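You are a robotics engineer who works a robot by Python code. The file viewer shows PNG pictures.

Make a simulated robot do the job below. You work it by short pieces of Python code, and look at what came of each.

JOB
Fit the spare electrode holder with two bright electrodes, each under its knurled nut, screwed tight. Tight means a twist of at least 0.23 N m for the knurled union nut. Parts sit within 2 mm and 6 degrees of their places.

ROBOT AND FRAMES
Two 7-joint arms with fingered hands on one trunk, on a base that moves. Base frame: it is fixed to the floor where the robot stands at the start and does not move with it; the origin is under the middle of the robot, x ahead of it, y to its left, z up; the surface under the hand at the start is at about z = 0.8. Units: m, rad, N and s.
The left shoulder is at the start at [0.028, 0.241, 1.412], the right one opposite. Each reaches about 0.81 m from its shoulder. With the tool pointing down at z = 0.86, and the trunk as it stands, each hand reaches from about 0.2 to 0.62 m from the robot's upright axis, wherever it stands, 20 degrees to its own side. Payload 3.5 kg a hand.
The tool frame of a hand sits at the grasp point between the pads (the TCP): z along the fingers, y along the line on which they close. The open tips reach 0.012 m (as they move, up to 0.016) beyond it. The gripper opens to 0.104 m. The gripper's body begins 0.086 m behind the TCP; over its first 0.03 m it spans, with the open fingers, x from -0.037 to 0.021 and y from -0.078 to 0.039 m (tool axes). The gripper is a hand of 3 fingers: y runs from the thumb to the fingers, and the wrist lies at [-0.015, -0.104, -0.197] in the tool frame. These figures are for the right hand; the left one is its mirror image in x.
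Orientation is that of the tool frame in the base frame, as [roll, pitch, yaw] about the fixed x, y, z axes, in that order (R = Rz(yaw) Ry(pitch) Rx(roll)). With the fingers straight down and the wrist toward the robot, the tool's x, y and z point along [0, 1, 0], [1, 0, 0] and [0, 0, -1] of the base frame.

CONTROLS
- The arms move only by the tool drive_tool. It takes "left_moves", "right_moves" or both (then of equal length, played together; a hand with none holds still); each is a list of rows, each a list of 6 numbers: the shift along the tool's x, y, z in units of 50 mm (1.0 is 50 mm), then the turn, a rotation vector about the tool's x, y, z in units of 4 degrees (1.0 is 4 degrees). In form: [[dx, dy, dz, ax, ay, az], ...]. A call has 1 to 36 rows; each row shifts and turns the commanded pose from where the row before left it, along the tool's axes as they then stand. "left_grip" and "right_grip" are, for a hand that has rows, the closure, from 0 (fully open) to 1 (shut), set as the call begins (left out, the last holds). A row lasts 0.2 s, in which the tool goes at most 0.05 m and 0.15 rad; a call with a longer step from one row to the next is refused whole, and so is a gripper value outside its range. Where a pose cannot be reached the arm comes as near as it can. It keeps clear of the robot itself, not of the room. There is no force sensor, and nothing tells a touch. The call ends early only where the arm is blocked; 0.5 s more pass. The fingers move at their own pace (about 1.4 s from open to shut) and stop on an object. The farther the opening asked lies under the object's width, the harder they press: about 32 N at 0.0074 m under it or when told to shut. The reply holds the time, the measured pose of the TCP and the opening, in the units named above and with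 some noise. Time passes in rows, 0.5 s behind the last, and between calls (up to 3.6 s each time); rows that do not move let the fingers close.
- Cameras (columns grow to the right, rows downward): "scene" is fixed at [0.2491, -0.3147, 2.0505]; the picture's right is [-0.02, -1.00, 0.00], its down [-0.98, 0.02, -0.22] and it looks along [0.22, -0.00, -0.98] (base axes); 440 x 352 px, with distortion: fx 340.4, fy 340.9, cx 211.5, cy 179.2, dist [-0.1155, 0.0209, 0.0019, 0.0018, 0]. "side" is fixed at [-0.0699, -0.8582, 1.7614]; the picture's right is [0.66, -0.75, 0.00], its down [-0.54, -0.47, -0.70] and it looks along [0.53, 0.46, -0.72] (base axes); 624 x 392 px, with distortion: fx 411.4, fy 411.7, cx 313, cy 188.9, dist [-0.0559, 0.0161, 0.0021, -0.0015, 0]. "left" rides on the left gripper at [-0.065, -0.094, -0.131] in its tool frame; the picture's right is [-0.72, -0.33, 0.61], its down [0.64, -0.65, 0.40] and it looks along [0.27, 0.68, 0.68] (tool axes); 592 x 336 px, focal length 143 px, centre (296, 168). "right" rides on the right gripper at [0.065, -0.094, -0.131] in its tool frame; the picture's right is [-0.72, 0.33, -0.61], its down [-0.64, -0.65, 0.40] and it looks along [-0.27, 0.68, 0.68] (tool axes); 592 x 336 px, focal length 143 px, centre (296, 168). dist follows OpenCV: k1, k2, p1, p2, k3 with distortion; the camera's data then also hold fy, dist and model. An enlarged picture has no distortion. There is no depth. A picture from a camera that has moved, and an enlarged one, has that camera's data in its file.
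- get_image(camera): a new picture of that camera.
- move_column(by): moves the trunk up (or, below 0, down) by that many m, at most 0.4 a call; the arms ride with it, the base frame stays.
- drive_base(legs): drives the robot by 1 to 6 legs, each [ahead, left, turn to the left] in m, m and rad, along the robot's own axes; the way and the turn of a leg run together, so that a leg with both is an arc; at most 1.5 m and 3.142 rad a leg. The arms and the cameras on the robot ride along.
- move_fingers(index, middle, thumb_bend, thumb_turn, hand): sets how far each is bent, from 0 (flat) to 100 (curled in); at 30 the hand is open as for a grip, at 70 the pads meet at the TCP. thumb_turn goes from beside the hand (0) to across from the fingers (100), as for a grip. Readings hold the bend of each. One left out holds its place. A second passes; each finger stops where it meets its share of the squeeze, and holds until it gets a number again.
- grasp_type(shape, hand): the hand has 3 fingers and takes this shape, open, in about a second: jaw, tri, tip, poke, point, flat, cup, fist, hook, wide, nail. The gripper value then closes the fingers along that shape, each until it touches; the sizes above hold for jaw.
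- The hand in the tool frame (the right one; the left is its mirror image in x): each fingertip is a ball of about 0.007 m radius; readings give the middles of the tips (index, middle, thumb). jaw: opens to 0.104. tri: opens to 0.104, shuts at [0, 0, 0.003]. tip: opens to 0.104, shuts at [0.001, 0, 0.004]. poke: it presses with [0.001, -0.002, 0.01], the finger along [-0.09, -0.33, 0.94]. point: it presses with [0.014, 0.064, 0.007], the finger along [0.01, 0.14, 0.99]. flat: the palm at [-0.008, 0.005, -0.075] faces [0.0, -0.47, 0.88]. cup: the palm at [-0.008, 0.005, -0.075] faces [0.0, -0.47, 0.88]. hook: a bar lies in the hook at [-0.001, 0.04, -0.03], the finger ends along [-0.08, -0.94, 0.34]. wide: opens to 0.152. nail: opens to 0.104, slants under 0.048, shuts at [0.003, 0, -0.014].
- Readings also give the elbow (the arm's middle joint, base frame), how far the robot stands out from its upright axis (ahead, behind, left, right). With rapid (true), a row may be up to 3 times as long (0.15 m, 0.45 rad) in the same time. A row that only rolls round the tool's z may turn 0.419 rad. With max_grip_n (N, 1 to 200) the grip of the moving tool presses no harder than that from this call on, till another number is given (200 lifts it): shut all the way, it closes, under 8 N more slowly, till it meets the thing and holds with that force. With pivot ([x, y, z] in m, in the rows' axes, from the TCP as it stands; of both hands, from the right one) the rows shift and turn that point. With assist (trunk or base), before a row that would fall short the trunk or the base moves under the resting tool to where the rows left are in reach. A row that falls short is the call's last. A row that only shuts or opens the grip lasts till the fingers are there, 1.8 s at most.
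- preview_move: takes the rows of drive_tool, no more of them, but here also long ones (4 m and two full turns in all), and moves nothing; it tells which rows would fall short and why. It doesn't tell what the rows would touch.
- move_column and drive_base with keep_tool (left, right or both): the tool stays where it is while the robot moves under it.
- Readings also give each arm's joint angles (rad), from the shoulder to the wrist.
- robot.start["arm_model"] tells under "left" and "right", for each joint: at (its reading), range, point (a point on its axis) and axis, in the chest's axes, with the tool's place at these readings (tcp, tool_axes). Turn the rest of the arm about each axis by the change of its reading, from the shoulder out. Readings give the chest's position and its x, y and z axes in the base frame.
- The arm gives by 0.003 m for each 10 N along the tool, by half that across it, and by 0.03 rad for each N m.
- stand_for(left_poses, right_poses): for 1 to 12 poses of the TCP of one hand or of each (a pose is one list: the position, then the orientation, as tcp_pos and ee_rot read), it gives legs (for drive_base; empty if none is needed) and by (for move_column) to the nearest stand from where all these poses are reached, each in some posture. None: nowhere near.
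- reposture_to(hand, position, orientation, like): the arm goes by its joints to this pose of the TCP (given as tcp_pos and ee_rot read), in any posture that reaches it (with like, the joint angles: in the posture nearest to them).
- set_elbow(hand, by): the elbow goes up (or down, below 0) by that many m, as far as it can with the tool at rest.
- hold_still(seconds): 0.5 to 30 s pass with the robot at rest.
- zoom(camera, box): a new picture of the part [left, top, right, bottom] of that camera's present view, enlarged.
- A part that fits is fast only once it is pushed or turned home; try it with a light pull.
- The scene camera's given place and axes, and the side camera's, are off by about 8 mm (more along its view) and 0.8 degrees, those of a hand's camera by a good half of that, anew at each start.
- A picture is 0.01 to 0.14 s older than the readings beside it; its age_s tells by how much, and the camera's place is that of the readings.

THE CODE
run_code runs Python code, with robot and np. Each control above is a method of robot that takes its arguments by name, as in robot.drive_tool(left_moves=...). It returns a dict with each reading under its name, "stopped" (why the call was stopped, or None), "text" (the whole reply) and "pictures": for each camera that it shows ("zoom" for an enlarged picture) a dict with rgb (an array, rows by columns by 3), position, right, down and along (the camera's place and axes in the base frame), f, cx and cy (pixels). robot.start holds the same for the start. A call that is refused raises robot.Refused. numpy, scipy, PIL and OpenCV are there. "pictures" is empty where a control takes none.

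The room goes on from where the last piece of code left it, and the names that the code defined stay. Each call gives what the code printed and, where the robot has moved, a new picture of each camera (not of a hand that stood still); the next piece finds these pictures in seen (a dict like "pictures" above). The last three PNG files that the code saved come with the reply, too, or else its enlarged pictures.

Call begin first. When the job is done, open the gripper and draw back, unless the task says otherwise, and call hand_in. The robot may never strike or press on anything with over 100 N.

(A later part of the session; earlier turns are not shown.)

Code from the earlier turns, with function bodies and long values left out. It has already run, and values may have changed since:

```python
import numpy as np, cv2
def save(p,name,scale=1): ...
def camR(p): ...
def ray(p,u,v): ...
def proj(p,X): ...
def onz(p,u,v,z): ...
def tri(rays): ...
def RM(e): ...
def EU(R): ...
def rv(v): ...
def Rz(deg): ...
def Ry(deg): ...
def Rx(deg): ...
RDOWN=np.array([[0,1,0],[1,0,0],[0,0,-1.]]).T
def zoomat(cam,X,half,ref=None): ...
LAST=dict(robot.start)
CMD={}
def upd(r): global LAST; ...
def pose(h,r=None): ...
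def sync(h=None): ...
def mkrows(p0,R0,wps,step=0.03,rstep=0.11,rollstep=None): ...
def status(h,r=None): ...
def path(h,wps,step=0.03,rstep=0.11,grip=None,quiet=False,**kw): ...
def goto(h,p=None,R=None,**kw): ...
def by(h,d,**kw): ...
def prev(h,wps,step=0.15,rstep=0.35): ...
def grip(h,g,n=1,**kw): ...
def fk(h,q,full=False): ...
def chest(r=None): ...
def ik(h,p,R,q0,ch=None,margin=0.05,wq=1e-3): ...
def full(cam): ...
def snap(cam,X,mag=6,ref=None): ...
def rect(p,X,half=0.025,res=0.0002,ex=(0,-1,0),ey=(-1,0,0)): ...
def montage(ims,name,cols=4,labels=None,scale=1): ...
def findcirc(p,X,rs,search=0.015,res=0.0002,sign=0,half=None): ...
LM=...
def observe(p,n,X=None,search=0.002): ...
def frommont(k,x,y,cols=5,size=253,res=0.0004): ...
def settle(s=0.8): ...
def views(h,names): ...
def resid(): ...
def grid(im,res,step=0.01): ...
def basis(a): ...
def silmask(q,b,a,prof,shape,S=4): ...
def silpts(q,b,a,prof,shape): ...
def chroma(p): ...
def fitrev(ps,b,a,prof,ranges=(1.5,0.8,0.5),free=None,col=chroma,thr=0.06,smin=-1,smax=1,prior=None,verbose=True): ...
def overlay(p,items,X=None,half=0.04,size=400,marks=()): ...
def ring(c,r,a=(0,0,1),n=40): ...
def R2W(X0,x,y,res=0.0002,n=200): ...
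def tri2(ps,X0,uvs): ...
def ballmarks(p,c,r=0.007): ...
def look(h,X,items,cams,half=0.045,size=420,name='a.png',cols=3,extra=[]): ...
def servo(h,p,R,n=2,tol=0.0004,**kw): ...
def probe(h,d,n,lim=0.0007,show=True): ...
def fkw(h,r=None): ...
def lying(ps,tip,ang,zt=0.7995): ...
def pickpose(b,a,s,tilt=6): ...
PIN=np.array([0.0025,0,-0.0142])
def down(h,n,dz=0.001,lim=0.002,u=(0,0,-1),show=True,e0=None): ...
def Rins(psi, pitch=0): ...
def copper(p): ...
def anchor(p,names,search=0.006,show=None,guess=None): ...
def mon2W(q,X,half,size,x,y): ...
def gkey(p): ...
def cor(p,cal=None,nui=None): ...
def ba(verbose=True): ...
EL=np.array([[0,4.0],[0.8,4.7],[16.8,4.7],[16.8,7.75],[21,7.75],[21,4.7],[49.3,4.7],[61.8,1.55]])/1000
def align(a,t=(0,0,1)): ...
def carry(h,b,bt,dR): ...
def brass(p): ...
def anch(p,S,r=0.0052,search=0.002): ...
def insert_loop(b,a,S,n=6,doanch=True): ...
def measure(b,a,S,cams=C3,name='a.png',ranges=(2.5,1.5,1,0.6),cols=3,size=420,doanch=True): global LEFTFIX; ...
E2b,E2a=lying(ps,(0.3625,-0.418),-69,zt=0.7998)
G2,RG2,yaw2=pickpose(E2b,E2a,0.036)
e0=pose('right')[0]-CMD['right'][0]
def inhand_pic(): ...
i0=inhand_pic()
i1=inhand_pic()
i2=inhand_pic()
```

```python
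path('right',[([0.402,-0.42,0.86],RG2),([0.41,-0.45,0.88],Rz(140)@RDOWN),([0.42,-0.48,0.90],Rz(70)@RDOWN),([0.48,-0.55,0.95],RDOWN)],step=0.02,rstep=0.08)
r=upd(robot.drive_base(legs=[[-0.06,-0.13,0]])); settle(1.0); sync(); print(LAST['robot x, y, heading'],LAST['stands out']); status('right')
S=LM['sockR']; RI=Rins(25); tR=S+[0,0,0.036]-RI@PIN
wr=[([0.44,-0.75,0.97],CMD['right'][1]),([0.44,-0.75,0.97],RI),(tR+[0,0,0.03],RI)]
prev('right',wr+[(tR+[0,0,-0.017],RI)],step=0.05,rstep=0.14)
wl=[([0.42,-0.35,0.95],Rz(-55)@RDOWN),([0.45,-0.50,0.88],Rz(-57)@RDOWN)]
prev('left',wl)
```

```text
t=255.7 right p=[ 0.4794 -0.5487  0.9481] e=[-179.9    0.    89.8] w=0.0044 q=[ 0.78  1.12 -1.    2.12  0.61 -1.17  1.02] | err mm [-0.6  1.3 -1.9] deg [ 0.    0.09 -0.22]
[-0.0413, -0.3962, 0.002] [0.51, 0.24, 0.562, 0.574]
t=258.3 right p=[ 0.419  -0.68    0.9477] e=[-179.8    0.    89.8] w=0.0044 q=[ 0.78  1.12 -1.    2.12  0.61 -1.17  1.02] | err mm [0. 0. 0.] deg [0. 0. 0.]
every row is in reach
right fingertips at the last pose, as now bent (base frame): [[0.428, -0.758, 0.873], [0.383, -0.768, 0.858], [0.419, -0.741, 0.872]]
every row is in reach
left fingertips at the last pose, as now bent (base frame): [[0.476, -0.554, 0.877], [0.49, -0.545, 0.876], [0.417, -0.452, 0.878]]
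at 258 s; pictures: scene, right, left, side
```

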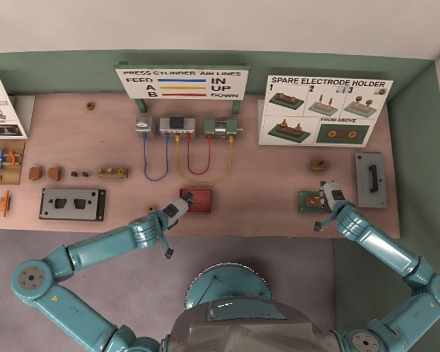

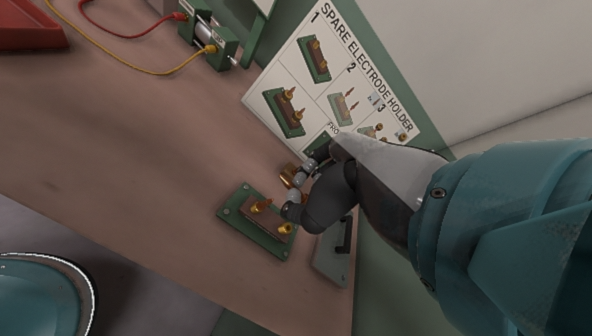

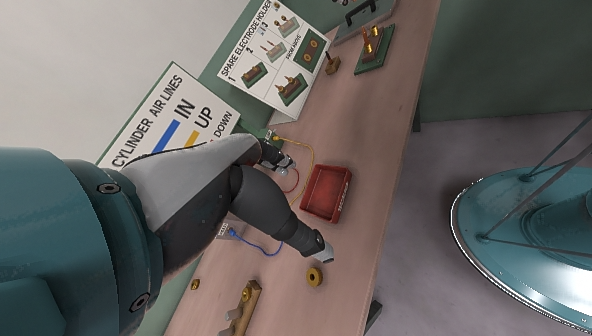

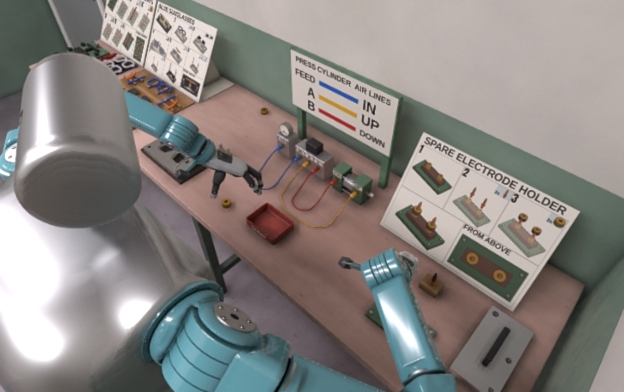

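```python
by('right',[0.02,0,0.02],step=0.02)
print(LAST['right_elbow']); r=upd(robot.set_elbow(hand='right',by=-0.12)); print(r['right_elbow'],r['stands out'],r['stopped']); status('right')
r=prev('right',wr+[(tR+[0,0,-0.017],RI)],step=0.05,rstep=0.14)
if 'every row' in r['text'] and LAST['stands out'][3]<0.54:
    for w in wr:
        goto('right',*w,step=0.02,rstep=0.07); print(LAST['right_elbow'],LAST['stands out'])
    path('left',wl); settle(1.5)
    p,R=pose('right'); b=p+R@np.array([-0.0327,0.0005,-0.013]); a=R@np.array([0.998,-0.04,0.03])
    ps=[snap(c,b+a*0.01,mag=m) for c,m in (('left',4),('side',6),('scene',6))]
    montage([overlay(q,[(b,a,EL)],X=b+a*0.01,half=0.06,size=420,marks=[ring(S,0.0052)]) for q in ps],'a.png',3)
```

```text
t=259.1 right p=[ 0.4381 -0.6795  0.9669] e=[-179.8    0.    89.8] w=0.0044 q=[ 0.85  1.08 -0.98  2.07  0.68 -1.21  0.96] | err mm [-0.9  0.5 -0.8] deg [0. 0. 0.]
[0.134, -0.8897, 1.1653]
[0.1086, -0.8117, 1.0479] [0.53, 0.24, 0.562, 0.492] None
t=260.5 right p=[ 0.4378 -0.6798  0.9672] e=[-179.9    0.    89.8] w=0.0044 q=[ 0.38  0.65 -0.25  2.07  0.48 -1.52  0.49] | err mm [-1.2  0.2 -0.5] deg [-0.   -0.11  0.06]
every row is in reach
right fingertips at the last pose, as now bent (base frame): [[0.428, -0.758, 0.873], [0.383, -0.768, 0.858], [0.419, -0.741, 0.872]]
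t=262.3 right p=[ 0.44   -0.7496  0.9717] e=[180.    0.2  89.8] w=0.0044 q=[ 0.31  0.78 -0.11  1.99  0.64 -1.41  0.37] | err mm [0.  0.4 1.7] deg [-0.17 -0.24  0.  ]
[0.0875, -0.846, 1.0642] [0.532, 0.24, 0.562, 0.524]
t=268.1 right p=[ 0.4407 -0.75    0.9702] e=[  19.6  -89.6 -174.6] w=0.0039 q=[-0.23  0.1   0.26  1.86  0.99 -0.01  0.75] | err mm [0.7 0.  0.2] deg [ 0.04 -0.39  0.01]
[-0.0534, -0.6715, 0.9791] [0.485, 0.24, 0.562, 0.43]
t=269.1 right p=[ 0.4353 -0.7442  0.9136] e=[  19.6  -89.6 -174.5] w=0.0039 q=[-0.23  0.28  0.04  1.64  0.99  0.31  0.89] | err mm [-2.   0.8  0.2] deg [ 0.04 -0.39  0.13]
[-0.0531, -0.7213, 0.9884] [0.482, 0.24, 0.562, 0.426]
t=271.8 left p=[ 0.4472 -0.5023  0.8819] e=[-179.9    0.    33. ] w=0.099 q=[ 1.45  0.01 -1.98  1.23  1.17 -0.52  0.51] | err mm [-2.8 -2.3  1.9] deg [0.12 0.08 0.  ]
at 273 s; pictures: scene, right, left, side, a.png
```

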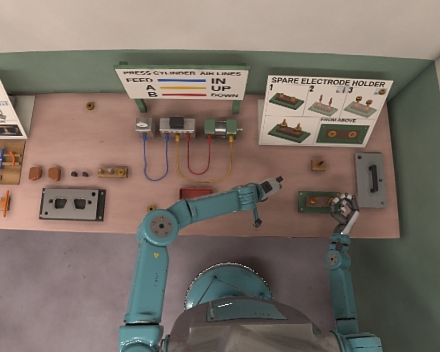

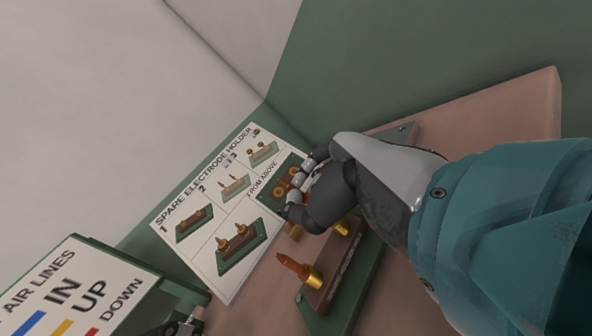

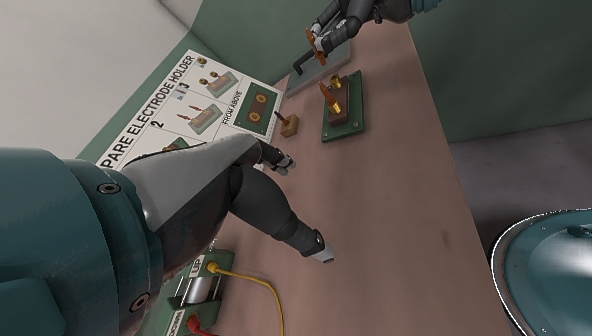

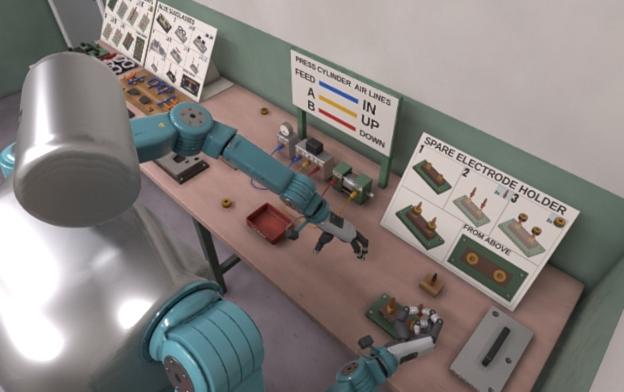

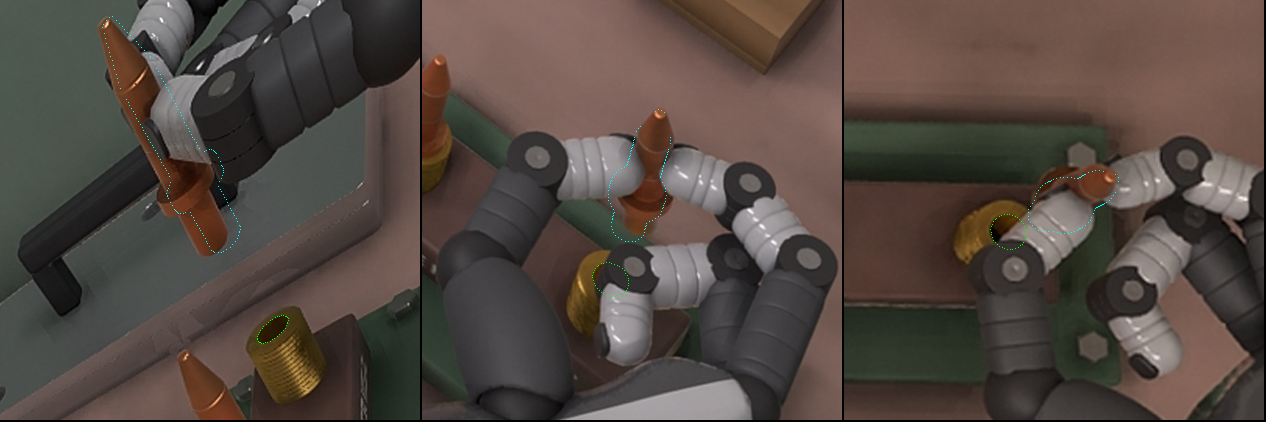

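```python
b,a,ps=measure(b+[0.003,-0.0015,0],a+[-0.04,0.03,0],S,ranges=(3,2.5,1.5,1,0.6),cams=(('left',4),('side',6),('scene',6)),name='b.png')
if np.linalg.norm((b-S)[:2])<0.008 and np.linalg.norm(a[:2])<0.2:
    bt=S+[0,0,0.012]
    goto('right',*carry('right',b,bt,align(a)),step=0.004,rstep=0.03); settle(1.5)
    b,a,ps=measure(bt,np.array([0,0,1.]),S)
    bt=S+[0,0,0.004]
    goto('right',*carry('right',b,bt,align(a)),step=0.002,rstep=0.03); settle(1.5)
    b,a,ps=measure(bt,np.array([0,0,1.]),S)
```

```text
anchor [ 0.   -0.03  0.  ] 5.18
shank end - socket mm [ 3.65 -0.96 31.91] tilt deg [-2.68  4.94] w 0.0033
t=274.7 right p=[ 0.4371 -0.7466  0.894 ] e=[-92.1 -84.5 -62.9] w=0.003 q=[-0.22  0.27  0.04  1.61  1.03  0.27  0.92] | err mm [2.  0.1 0.5] deg [-0.01 -0.16  0.07]
  anchor [ 0.   -0.15  0.  ] 5.18
shank end - socket mm [ 0.49  2.6  12.32] tilt deg [ 2.72 -2.63] w 0.003
t=277.7 right p=[ 0.4331 -0.7473  0.8855] e=[-63.4 -87.7 -91.6] w=0.003 q=[-0.2   0.34 -0.06  1.52  0.97  0.42  1.01] | err mm [-0.1  0.6 -0. ] deg [-0.04 -0.03 -0.04]
  anchor [ 0.   -0.18  0.  ] 5.12
shank end - socket mm [-4.57  2.96  3.58] tilt deg [ 7.17 -4.07] w 0.0036
at 279 s; pictures: scene, right, side, b.png, a.png
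```

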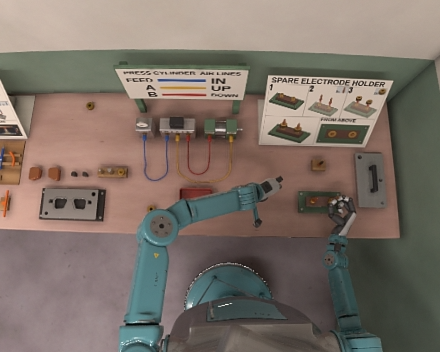

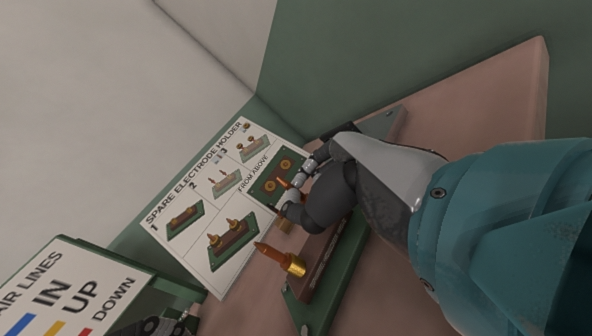

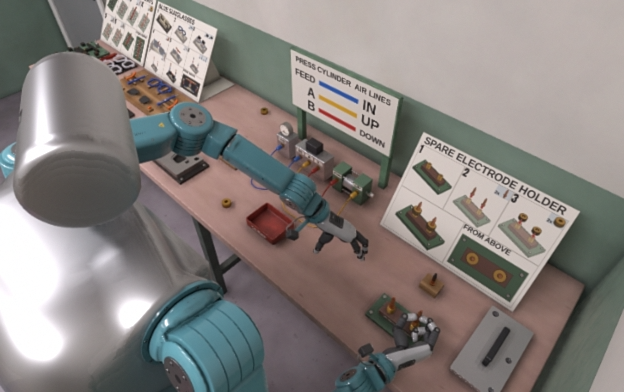

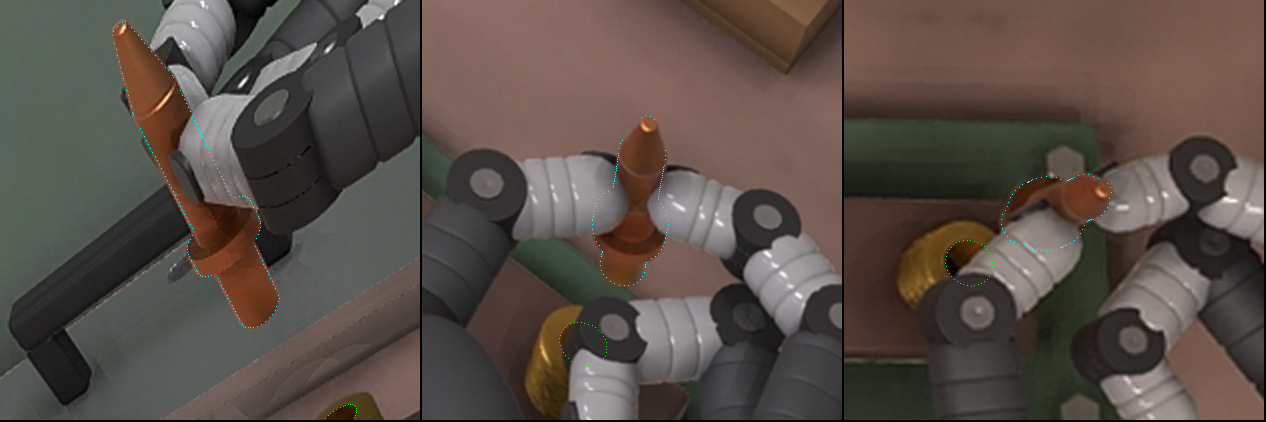

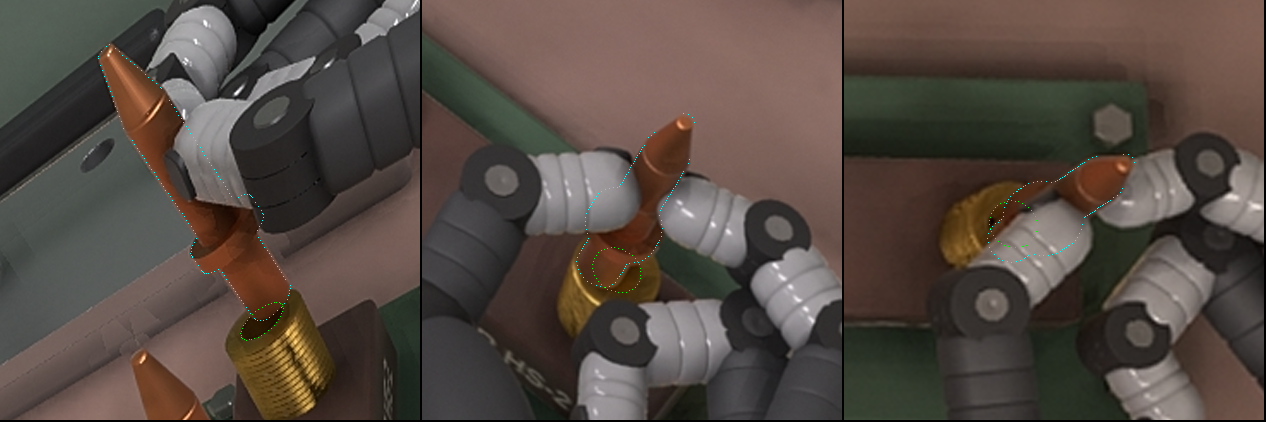

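```python
p,R=pose('right'); print('in hand pinch point',R.T@(b+a*0.036-p),R.T@a,LAST['right_fingertips'])
i3=inhand_pic()
Xp=b+a*0.036
montage([i2,i3,overlay(ps[0],[],X=Xp,half=0.02,size=336),overlay(ps[1],[],X=Xp,half=0.02,size=336)],'a.png',2)
```

```text
in hand pinch point [ 0.004  -0.0007 -0.0097] [0.9911 0.0836 0.1037] [[0.0044, 0.0082, -0.0137], [-0.0094, -0.0014, -0.0591], [0.0055, -0.0112, -0.0147]]
at 279 s; pictures: a.png
```

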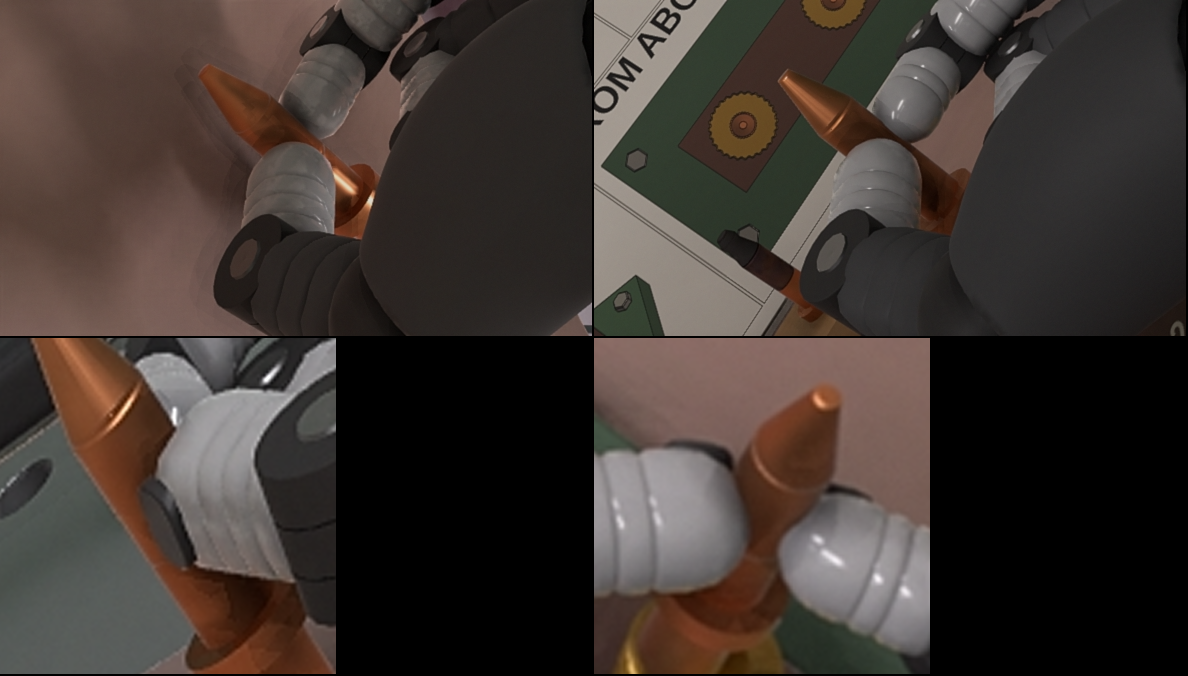

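```python
bt=S+[0,0,0.0035]
goto('right',*carry('right',b,bt,align(a)),step=0.004,rstep=0.05); settle(0.5)
b,a,ps=measure(bt,np.array([0,0,1.]),S,ranges=(3,2.5,1.5,1,0.6))
p,R=pose('right'); print('in hand pinch point',R.T@(b+a*0.036-p),R.T@a)
```

```text
t=280.1 right p=[ 0.434  -0.7491  0.888 ] e=[ 38.4 -82.6 166.7] w=0.0036 q=[-0.13  0.39 -0.17  1.37  0.87  0.66  1.13] | err mm [ 0.4 -0.6  1.2] deg [ 0.07 -0.01 -0.08]
  anchor [ 0.   -0.13  0.  ] 5.2
shank end - socket mm [-0.47 -4.08  2.8 ] tilt deg [1.82 5.64] w 0.0036
in hand pinch point [ 0.0014 -0.0015 -0.009 ] [0.9854 0.0046 0.1699]
at 281 s; pictures: scene, right, side, a.png
```

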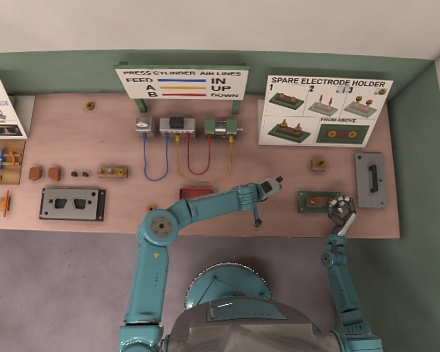

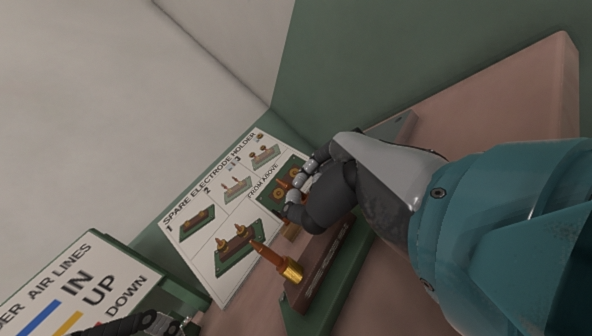

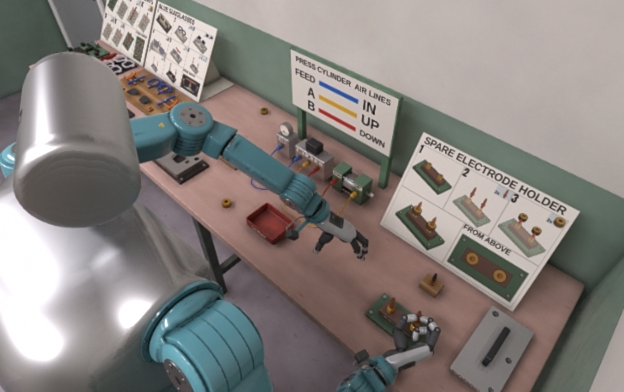

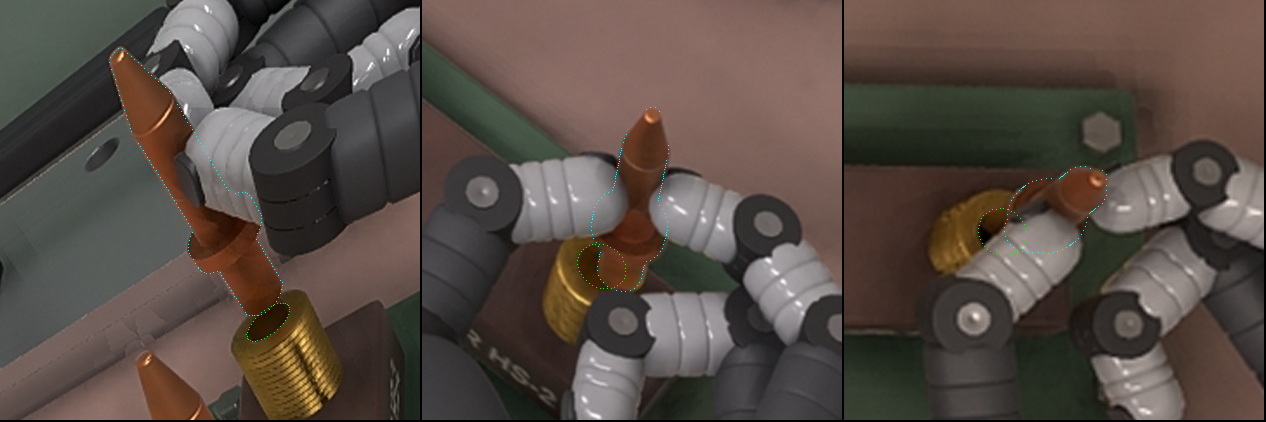

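```python
bt=S+[0,0,0.0025]
ah=a*[0.3,0.4,1]; ah/=np.linalg.norm(ah); dR=align(ah)
goto('right',*carry('right',b,bt,dR),step=0.003,rstep=0.03); settle(0.5)
b,a,ps=measure(bt,dR@a,S,ranges=(3,2.5,1.5,1,0.6))
def insert_loop(b,a,S,n=6):
    for i in range(n):
        d=S-b; d[2]=0; h=b[2]-S[2]; e=np.linalg.norm(d)
        dz=-0.0009 if e<0.0009 else (-(h-0.0012) if h>0.002 and e<0.002 else 0.0)
        k=0.7 if e<0.0012 else 0.9
        by('right',d*k+[0,0,dz],step=0.001,quiet=True); settle(0.5)
        b,a,ps=measure(b+d*k+[0,0,dz],a,S,ranges=(2.5,1.5,1,0.6),doanch=h>0.002)
        if b[2]-S[2]<-0.0015 or np.linalg.norm(a[:2])>0.14 or LAST['right_width']<0.002: break
    montage([overlay(q,[(b,a,EL)],X=S+[0,0,0.006],half=0.018,size=420,marks=[ring(S,0.0052)]) for q in ps],'b.png',3)
    return b,a,ps
if np.linalg.norm(a[:2])<0.12 and np.linalg.norm((b-S)[:2])<0.005: b,a,ps=insert_loop(b,a,S,7)
```

```text
t=281.5 right p=[ 0.4353 -0.7451  0.8878] e=[  23.1  -82.  -178.2] w=0.0036 q=[-0.13  0.39 -0.18  1.36  0.87  0.67  1.16] | err mm [1.6 0.7 1. ] deg [-0.23 -0.17 -0.11]
  anchor [-0.01 -0.13  0.  ] 5.2
shank end - socket mm [ 0.37 -0.13  2.6 ] tilt deg [1.13 3.52] w 0.0036
  anchor [ 0.   -0.13  0.  ] 5.2
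shank end - socket mm [ 0.17 -0.23  1.81] tilt deg [1.22 3.62] w 0.0036
shank end - socket mm [ 0.21 -0.25  1.81] tilt deg [1.24 3.61] w 0.0036
shank end - socket mm [ 0.33 -0.24  0.65] tilt deg [1.11 3.5 ] w 0.0036
shank end - socket mm [ 0.57 -0.86 -0.42] tilt deg [0.86 4.36] w 0.0036
shank end - socket mm [-0.59  0.59 -0.42] tilt deg [1.05 3.83] w 0.0036
shank end - socket mm [-0.26  0.51 -1.51] tilt deg [0.67 3.95] w 0.0036
at 288 s; pictures: scene, right, side, a.png, b.png
```

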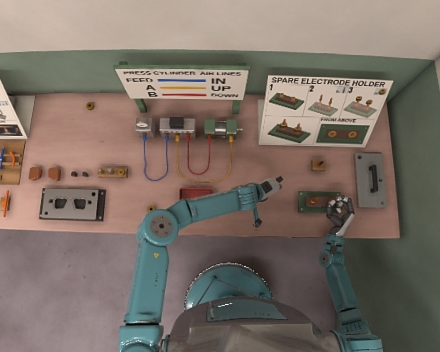

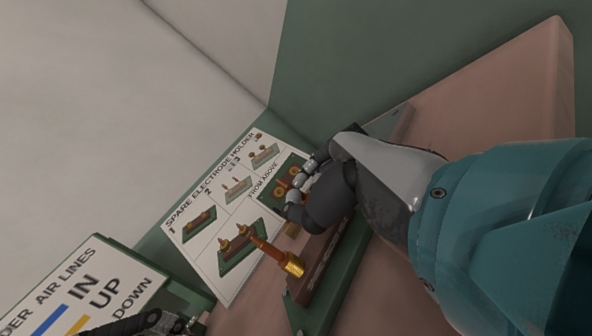

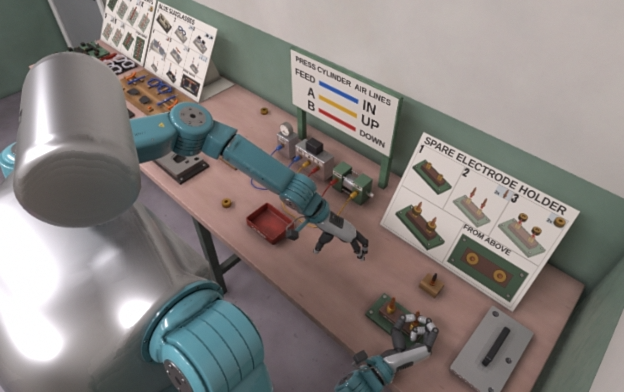

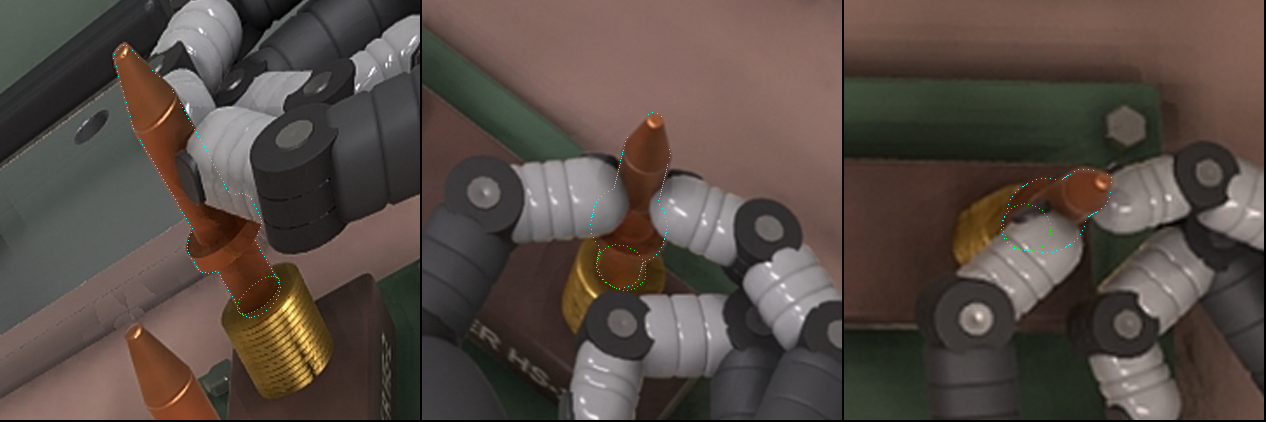

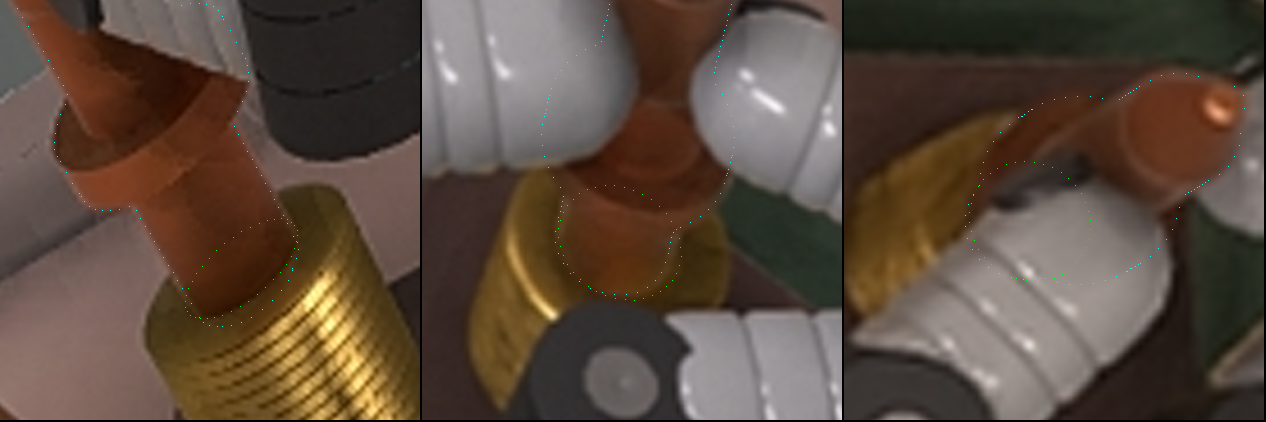

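```python
for i,dz in enumerate([-0.002,-0.003,-0.003,-0.003]):
    lat=-(b+a*0.035-S)[:2]*0.45
    lat=np.clip(lat,-0.0012,0.0012)
    by('right',[lat[0],lat[1],dz],step=0.001); settle(0.5)
    bo=b; b,a,ps=measure(np.r_[S[:2],b[2]+dz],a*[0.6,0.6,1],S,ranges=(2.5,1.5,1,0.6),doanch=False)
    if (b[2]-bo[2])>dz*0.3 or np.linalg.norm(a[:2])>0.09 or LAST['right_width']<0.002: break
```

```text
t=288.4 right p=[ 0.4338 -0.7456  0.8812] e=[  23.8  -82.  -178.8] w=0.0034 q=[-0.12  0.39 -0.19  1.32  0.86  0.7   1.18] | err mm [0.9 0.6 0.9] deg [-0.31 -0.23 -0.06]
shank end - socket mm [-0.04 -0.36 -4.52] tilt deg [0.26 3.34] w 0.0034
t=289.9 right p=[ 0.4333 -0.7461  0.8784] e=[  22.8  -82.  -177.9] w=0.0034 q=[-0.11  0.39 -0.2   1.3   0.86  0.71  1.19] | err mm [0.4 0.9 1.1] deg [-0.18 -0.17 -0.16]
shank end - socket mm [ 0.15 -0.67 -7.22] tilt deg [-0.13  2.52] w 0.0034
t=291.2 right p=[ 0.4329 -0.7458  0.8759] e=[  23.1  -82.2 -178.2] w=0.0034 q=[-0.1   0.39 -0.21  1.29  0.85  0.72  1.2 ] | err mm [0.1 1.6 1.6] deg [-0.22 -0.06 -0.17]
shank end - socket mm [ -0.15   0.21 -10.09] tilt deg [0.66 1.74] w 0.0034
t=292.8 right p=[ 0.4345 -0.7472  0.8722] e=[  22.8  -82.  -177.9] w=0.0034 q=[-0.1   0.39 -0.21  1.27  0.85  0.73  1.21] | err mm [1.8 0.7 0.9] deg [-0.18 -0.17 -0.16]
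shank end - socket mm [ -0.11  -0.21 -13.17] tilt deg [ 0.84 -0.26] w 0.0034
at 293 s; pictures: scene, right, side, a.png
```

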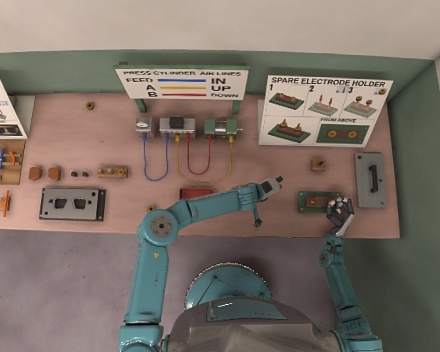

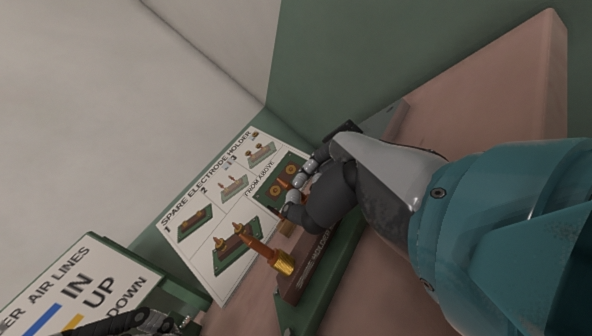

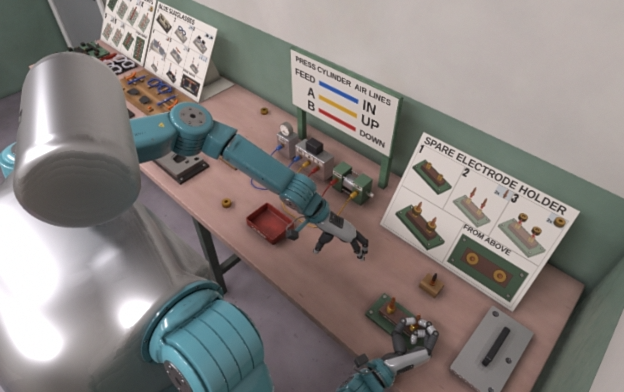

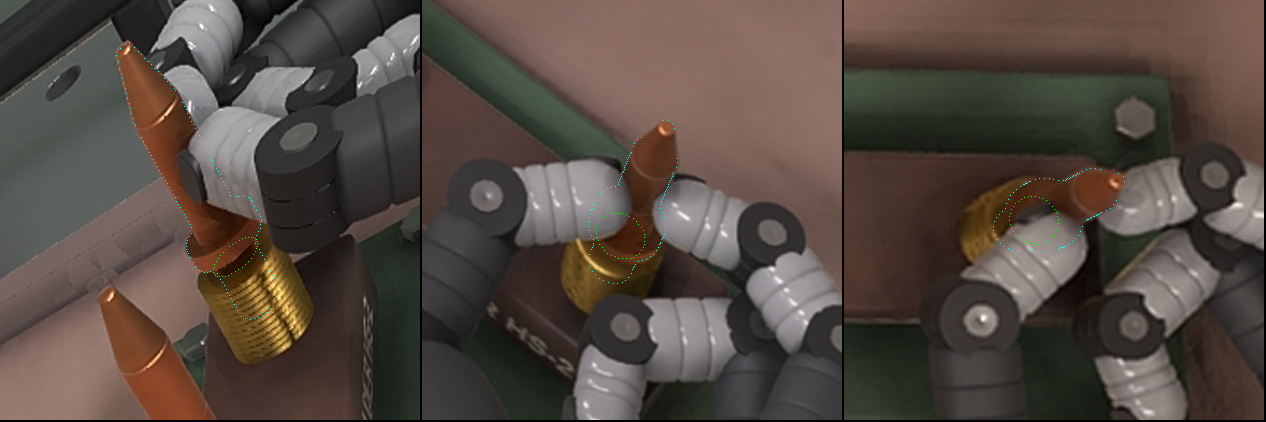

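```python
by('right',[0,0,-0.0042],step=0.001); settle(0.5); status('right')
grip('right',0.72,n=3,max_grip_n=10); settle(0.5)
Rr=CMD['right'][1]; back=-Rr[:,2]*[1,1,0]
by('right',np.array([0,0,0.012])+back*0.003,step=0.004)
by('right',np.array([0,0,0.04])+back*0.015,step=0.01)
by('right',[-0.03,-0.03,0.04],step=0.02); settle(1.0)
b,a,ps=measure(S+[0,0,-0.0168],np.array([0,0,1.]),S,ranges=(1.5,1,0.6),doanch=False)
b,a,ps=measure(LM['sockL']+[0,0,-0.0168],np.array([0,0,1.]),LM['sockL'],ranges=(1.5,1,0.6),doanch=False,name='b.png')
```

```text
t=294.6 right p=[ 0.4334 -0.7475  0.8692] e=[  22.8  -82.  -177.9] w=0.0034 q=[-0.09  0.39 -0.22  1.24  0.84  0.74  1.22] | err mm [0.7 0.4 2.1] deg [-0.18 -0.17 -0.16]
t=295.1 right p=[ 0.4334 -0.7474  0.8692] e=[  22.8  -82.  -177.9] w=0.0034 q=[-0.09  0.39 -0.22  1.25  0.84  0.74  1.22] | err mm [0.7 0.5 2.1] deg [-0.18 -0.17 -0.16]
t=296.8 right p=[ 0.4334 -0.7474  0.8689] e=[  23.1  -82.2 -178.2] w=0.0294 q=[-0.09  0.39 -0.22  1.24  0.84  0.74  1.22] | err mm [0.7 0.5 1.8] deg [-0.22 -0.06 -0.17]
  tips [[0.002, 0.022, -0.0131], [-0.0093, -0.0036, -0.0469], [0.0024, -0.0227, -0.0156]] bend [70.0, 93.0, 50.0, 100.0]
t=298.4 right p=[ 0.4303 -0.7495  0.8801] e=[  23.1  -82.2 -178.2] w=0.0294 q=[-0.12  0.39 -0.19  1.32  0.86  0.7   1.19] | err mm [ 0.3 -0.3  1. ] deg [-0.22 -0.06 -0.17]
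t=299.8 right p=[ 0.417  -0.755   0.9204] e=[  23.1  -82.2 -178.2] w=0.0294 q=[-0.25  0.4  -0.08  1.56  0.92  0.58  1.09] | err mm [0.4 0.6 1.3] deg [-0.22 -0.06 -0.17]
t=300.9 right p=[ 0.3879 -0.7847  0.9602] e=[  23.1  -82.2 -178.2] w=0.0294 q=[-0.4   0.46  0.05  1.75  0.99  0.5   1.08] | err mm [1.3 0.9 1.1] deg [-0.22 -0.06 -0.17]
shank end - socket mm [  0.1   -0.15 -16.94] tilt deg [ 0.08 -0.11] w 0.0294
shank end - socket mm [  0.18   0.26 -16.89] tilt deg [-0.32  0.24] w 0.0294
at 302 s; pictures: scene, right, side, a.png, b.png
```

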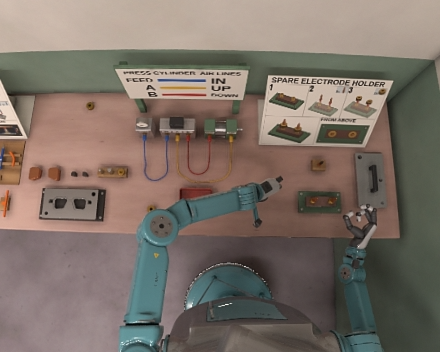

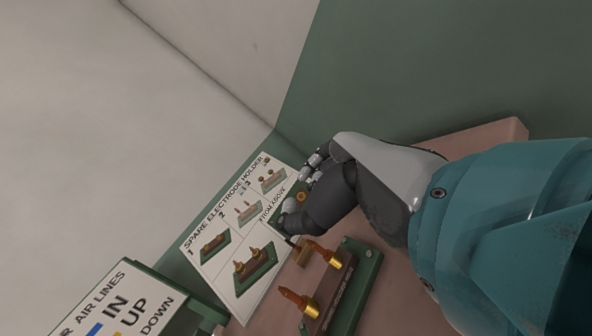

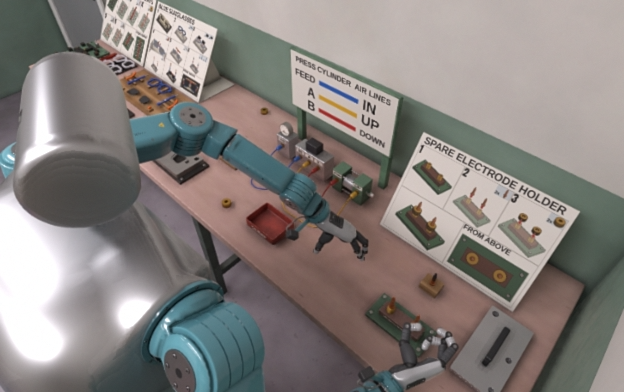

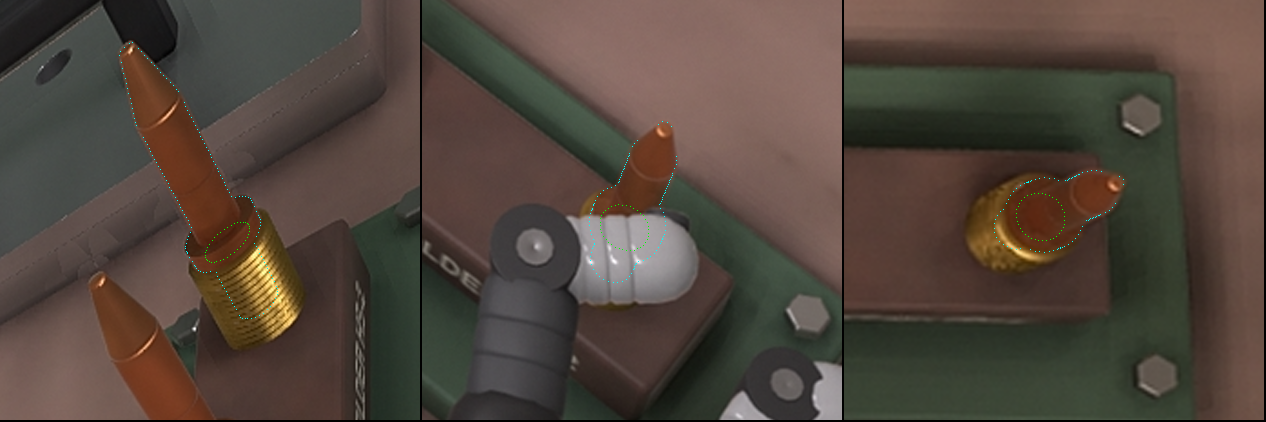

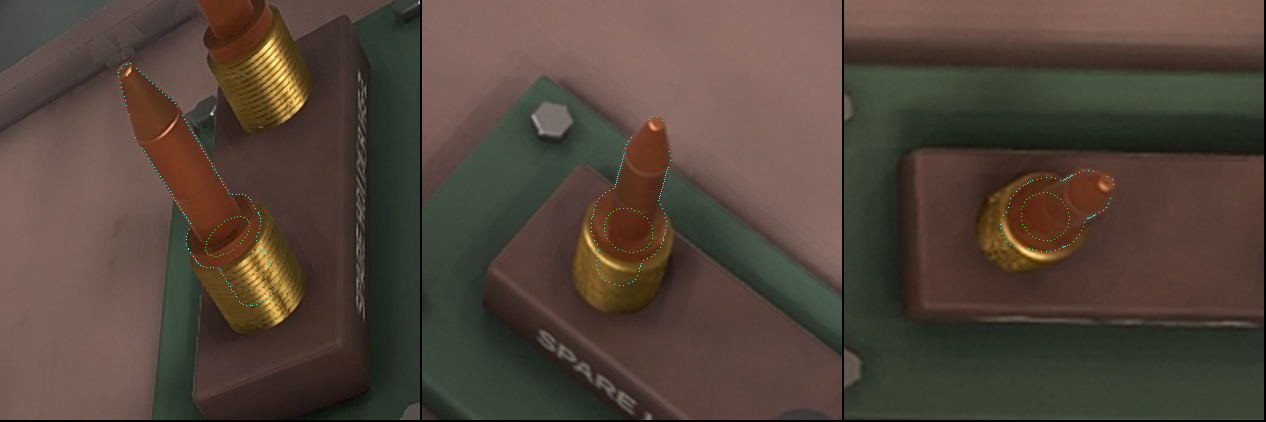

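```python
path('left',[([0.43,-0.40,0.96],Rz(-50)@RDOWN),([0.38,-0.02,1.0],Rz(-30)@RDOWN)])
path('right',[([0.43,-0.74,1.0],Rins(30)),([0.43,-0.68,1.0],RDOWN),([0.42,-0.48,0.96],Rz(20)@RDOWN)],step=0.03,rstep=0.1)
r=upd(robot.grasp_type(shape='jaw',hand='right'))
r=upd(robot.drive_base(legs=[[0.02,0.2,0]])); settle(1.0); sync(); print(LAST['robot x, y, heading'],LAST['stands out']); status('right'); status('left')
RN=Rz(30)@RDOWN
goto('right',[0.407,-0.12,0.89],RN,grip=0.52,max_grip_n=15); settle(1.0); status('right'); print(LAST['right_fingertips'])
NUT=np.array([[0,14.8],[17,14.8]])/1000
ps=[snap(c,LM['nut1'],mag=m) for c,m in (('right',5),('left',6),('side',6),('scene',6))]
montage([overlay(q,[(LM['nut1']-[0,0,0.017],[0,0,1.],NUT)],half=0.03,size=420,marks=[ring(LM['nut1'],0.0054)]) for q in ps],'a.png',2)
```

```text
t=306.0 left p=[ 0.3795 -0.02    1.0001] e=[179.9   0.1  59.6] w=0.099 q=[ 1.88  1.54 -2.06  2.02  1.51 -0.69 -0.07] | err mm [-0.5  0.   0.1] deg [-0.1  -0.05 -0.36]
t=312.4 right p=[ 0.4207 -0.4818  0.9634] e=[179.9  -0.1 110.1] w=0.0294 q=[ 0.6   0.36 -0.71  2.04  0.36 -1.57  0.52] | err mm [ 0.7 -1.8  3.4] deg [ 0.09 -0.07  0.12]
[-0.0247, -0.1903, -0.004] [0.539, 0.24, 0.604, 0.4]
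t=316.5 right p=[ 0.4394 -0.2772  0.9619] e=[179.9  -0.2 109.8] w=0.0959 q=[ 0.6   0.36 -0.71  2.04  0.36 -1.57  0.52] | err mm [0. 0. 0.] deg [0. 0. 0.]
t=316.5 left p=[0.401  0.1796 1.0004] e=[-180.     0.1   59.9] w=0.099 q=[ 1.88  1.54 -2.06  2.02  1.49 -0.68 -0.04] | err mm [0. 0. 0.] deg [0. 0. 0.]
t=318.8 right p=[ 0.4084 -0.1215  0.8915] e=[-179.9    0.   120.1] w=0.0497 q=[ 0.59  0.04 -0.99  1.7   0.13 -1.37  0.54] | err mm [ 1.4 -1.5  1.5] deg [-0.05  0.08  0.09]
t=319.8 right p=[ 0.4084 -0.1216  0.8916] e=[-179.9    0.   120.1] w=0.0497 q=[ 0.59  0.04 -0.99  1.7   0.13 -1.37  0.54] | err mm [ 1.4 -1.6  1.6] deg [-0.05  0.08  0.09]
[[0.006, 0.0324, 0.0039], [-0.0102, 0.0323, 0.0047], [0.0002, -0.0329, 0.0035]]
Traceback (most recent call last):
  File "code64", line 9, in <module>
    montage([overlay(q,[(LM['nut1']-[0,0,0.017],[0,0,1.],NUT)],half=0.03,size=420,marks=[ring(LM['nut1'],0.0054)]) for q in ps],'a.png',2)
             ~~~~~~~^^^^^^^^^^^^^^^^^^^^^^^^^^^^^^^^^^^^^^^^^^^^^^^^^^^^^^^^^^^^^^^^^^^^^^^^^^^^^^^^^^^^^^^^^^^^^^
TypeError: can't multiply sequence by non-int of type 'numpy.float64'
at 320 s; pictures: scene, right, left, side, 692_zoom.png, 693_zoom.png, 694_zoom.png
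```

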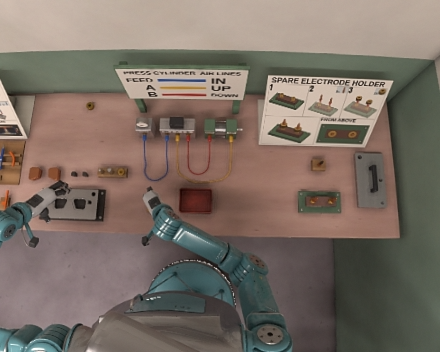

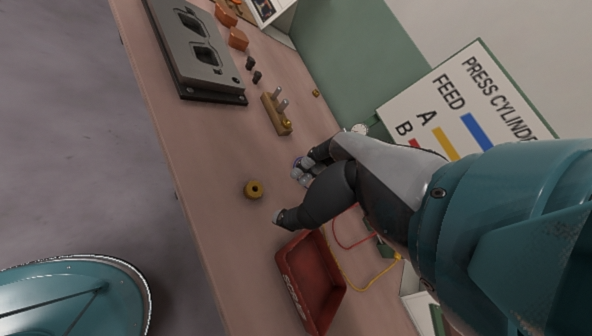

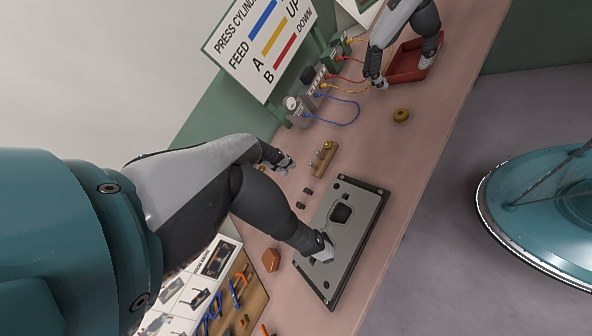

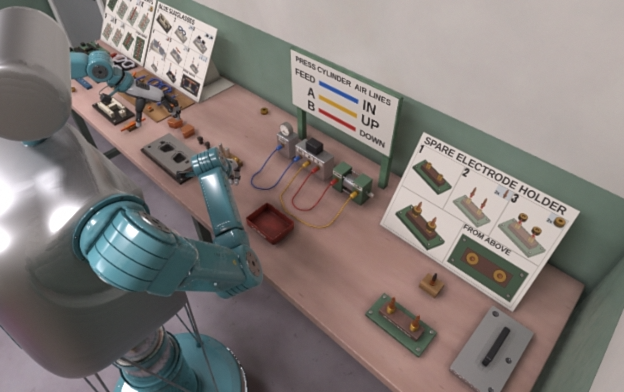

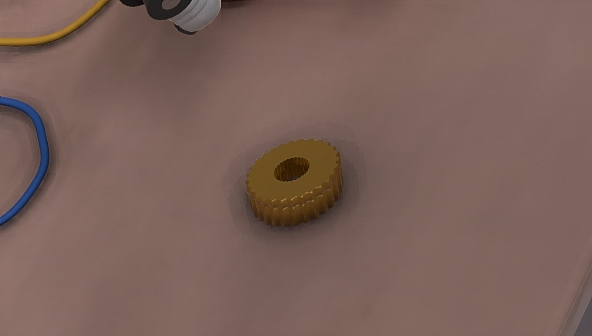

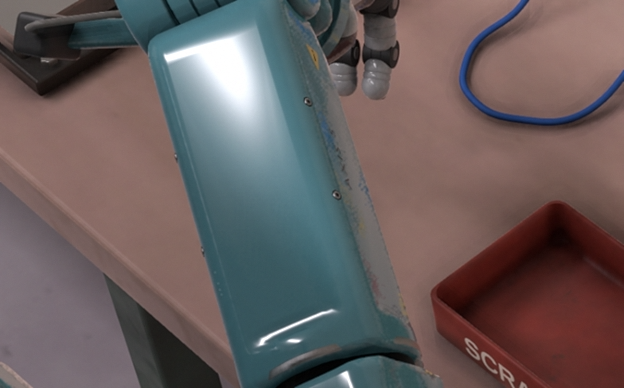

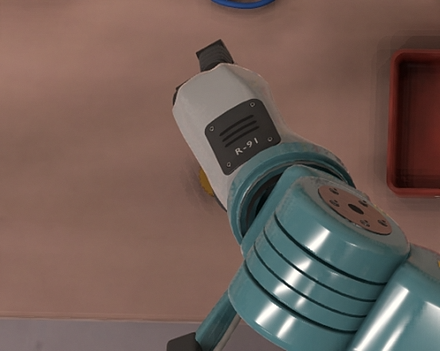

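```python
ZU=np.array([0,0,1.])
nb,na,pr=fitrev(ps[:2],LM['nut1']-[0,0,0.017],ZU,NUT,col=brass,thr=0.04,free=[[(0,1),(1,1)],[(1,0)]],prior=lambda b,a:a[:2]*500); print(pr)
for q in ps[:2]: print((findcirc(q,LM['nut1'],[0.0054],search=0.003)['X']-LM['nut1'])*1000)
montage([overlay(q,[(nb,na,pr)],half=0.03,size=420,marks=[ring(LM['nut1'],0.0054)]) for q in ps[:2]],'a.png',2)
NC=np.array([-0.0022,0.001,0.0035])  # nut's middle in the tool frame
tn=np.array([0.4073,-0.0902,0.8085])-RN@NC
goto('right',tn+[0,0,0.04],step=0.02); settle(0.5)
servo('right',tn+[0,0,0.012],RN,n=2,step=0.01)
e0=pose('right')[0]-CMD['right'][0]
by('right',[0,0,-0.008],step=0.003); down('right',6,lim=0.0018,e0=e0)
ps=look('right',LM['nut1'],[(nb,na,pr)],['right','left'],half=0.045,cols=3,size=500,name='b.png')
```

```text
fit b [ 0.4088 -0.09    0.8017] a [0. 0. 1.] n [65, 105] med mm 0.167
[[0.     0.0146]
 [0.0138 0.0146]]
[1.425 0.2   0.   ]
[1.575 0.2   0.   ]
t=320.9 right p=[ 0.406  -0.0904  0.8536] e=[-179.9    0.1  120.1] w=0.0496 q=[ 0.6  -0.03 -1.07  1.52  0.09 -1.25  0.61] | err mm [ 0.7 -1.6  1.6] deg [-0.14  0.02  0.09]
servo right: p=[ 0.4063 -0.088   0.824 ] miss mm [1.  0.8 0. ] deg [-0.12 -0.03  0.03] q=[ 0.62 -0.02 -1.15  1.42  0.09 -1.14  0.68]
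t=325.0 right p=[ 0.4063 -0.0879  0.8146] e=[-180.     0.1  120. ] w=0.0496 q=[ 0.61 -0.02 -1.15  1.39  0.08 -1.11  0.68] | err mm [ 1.1 -2.5 -0.1] deg [-0.28  0.02  0.16]
[ 0.4062 -0.0881  0.8134] lag mm [-0.1 -0.1 -1.6] w 0.0496 [-0.3  0.   0.2]
[ 0.406  -0.088   0.8118] lag mm [-0.3  0.  -2.2] w 0.0496 [-0.3  0.   0.2]
[ 0.4073 -0.0896  0.8113] lag mm [ 1.  -1.6 -1.7] w 0.0495 [-0.2  0.2  0.3]
[ 0.4073 -0.0895  0.8112] lag mm [ 1.  -1.5 -0.8] w 0.0499 [-0.3  0.1  0.3]
[ 0.4076 -0.0893  0.811 ] lag mm [ 1.3 -1.3  0. ] w 0.0497 [-0.2  0.2  0.1]
[ 0.4072 -0.0888  0.8115] lag mm [ 0.9 -0.9  1.5] w 0.049 [0.  0.1 0.2]
at 331 s; pictures: scene, right, side, a.png, b.png
```

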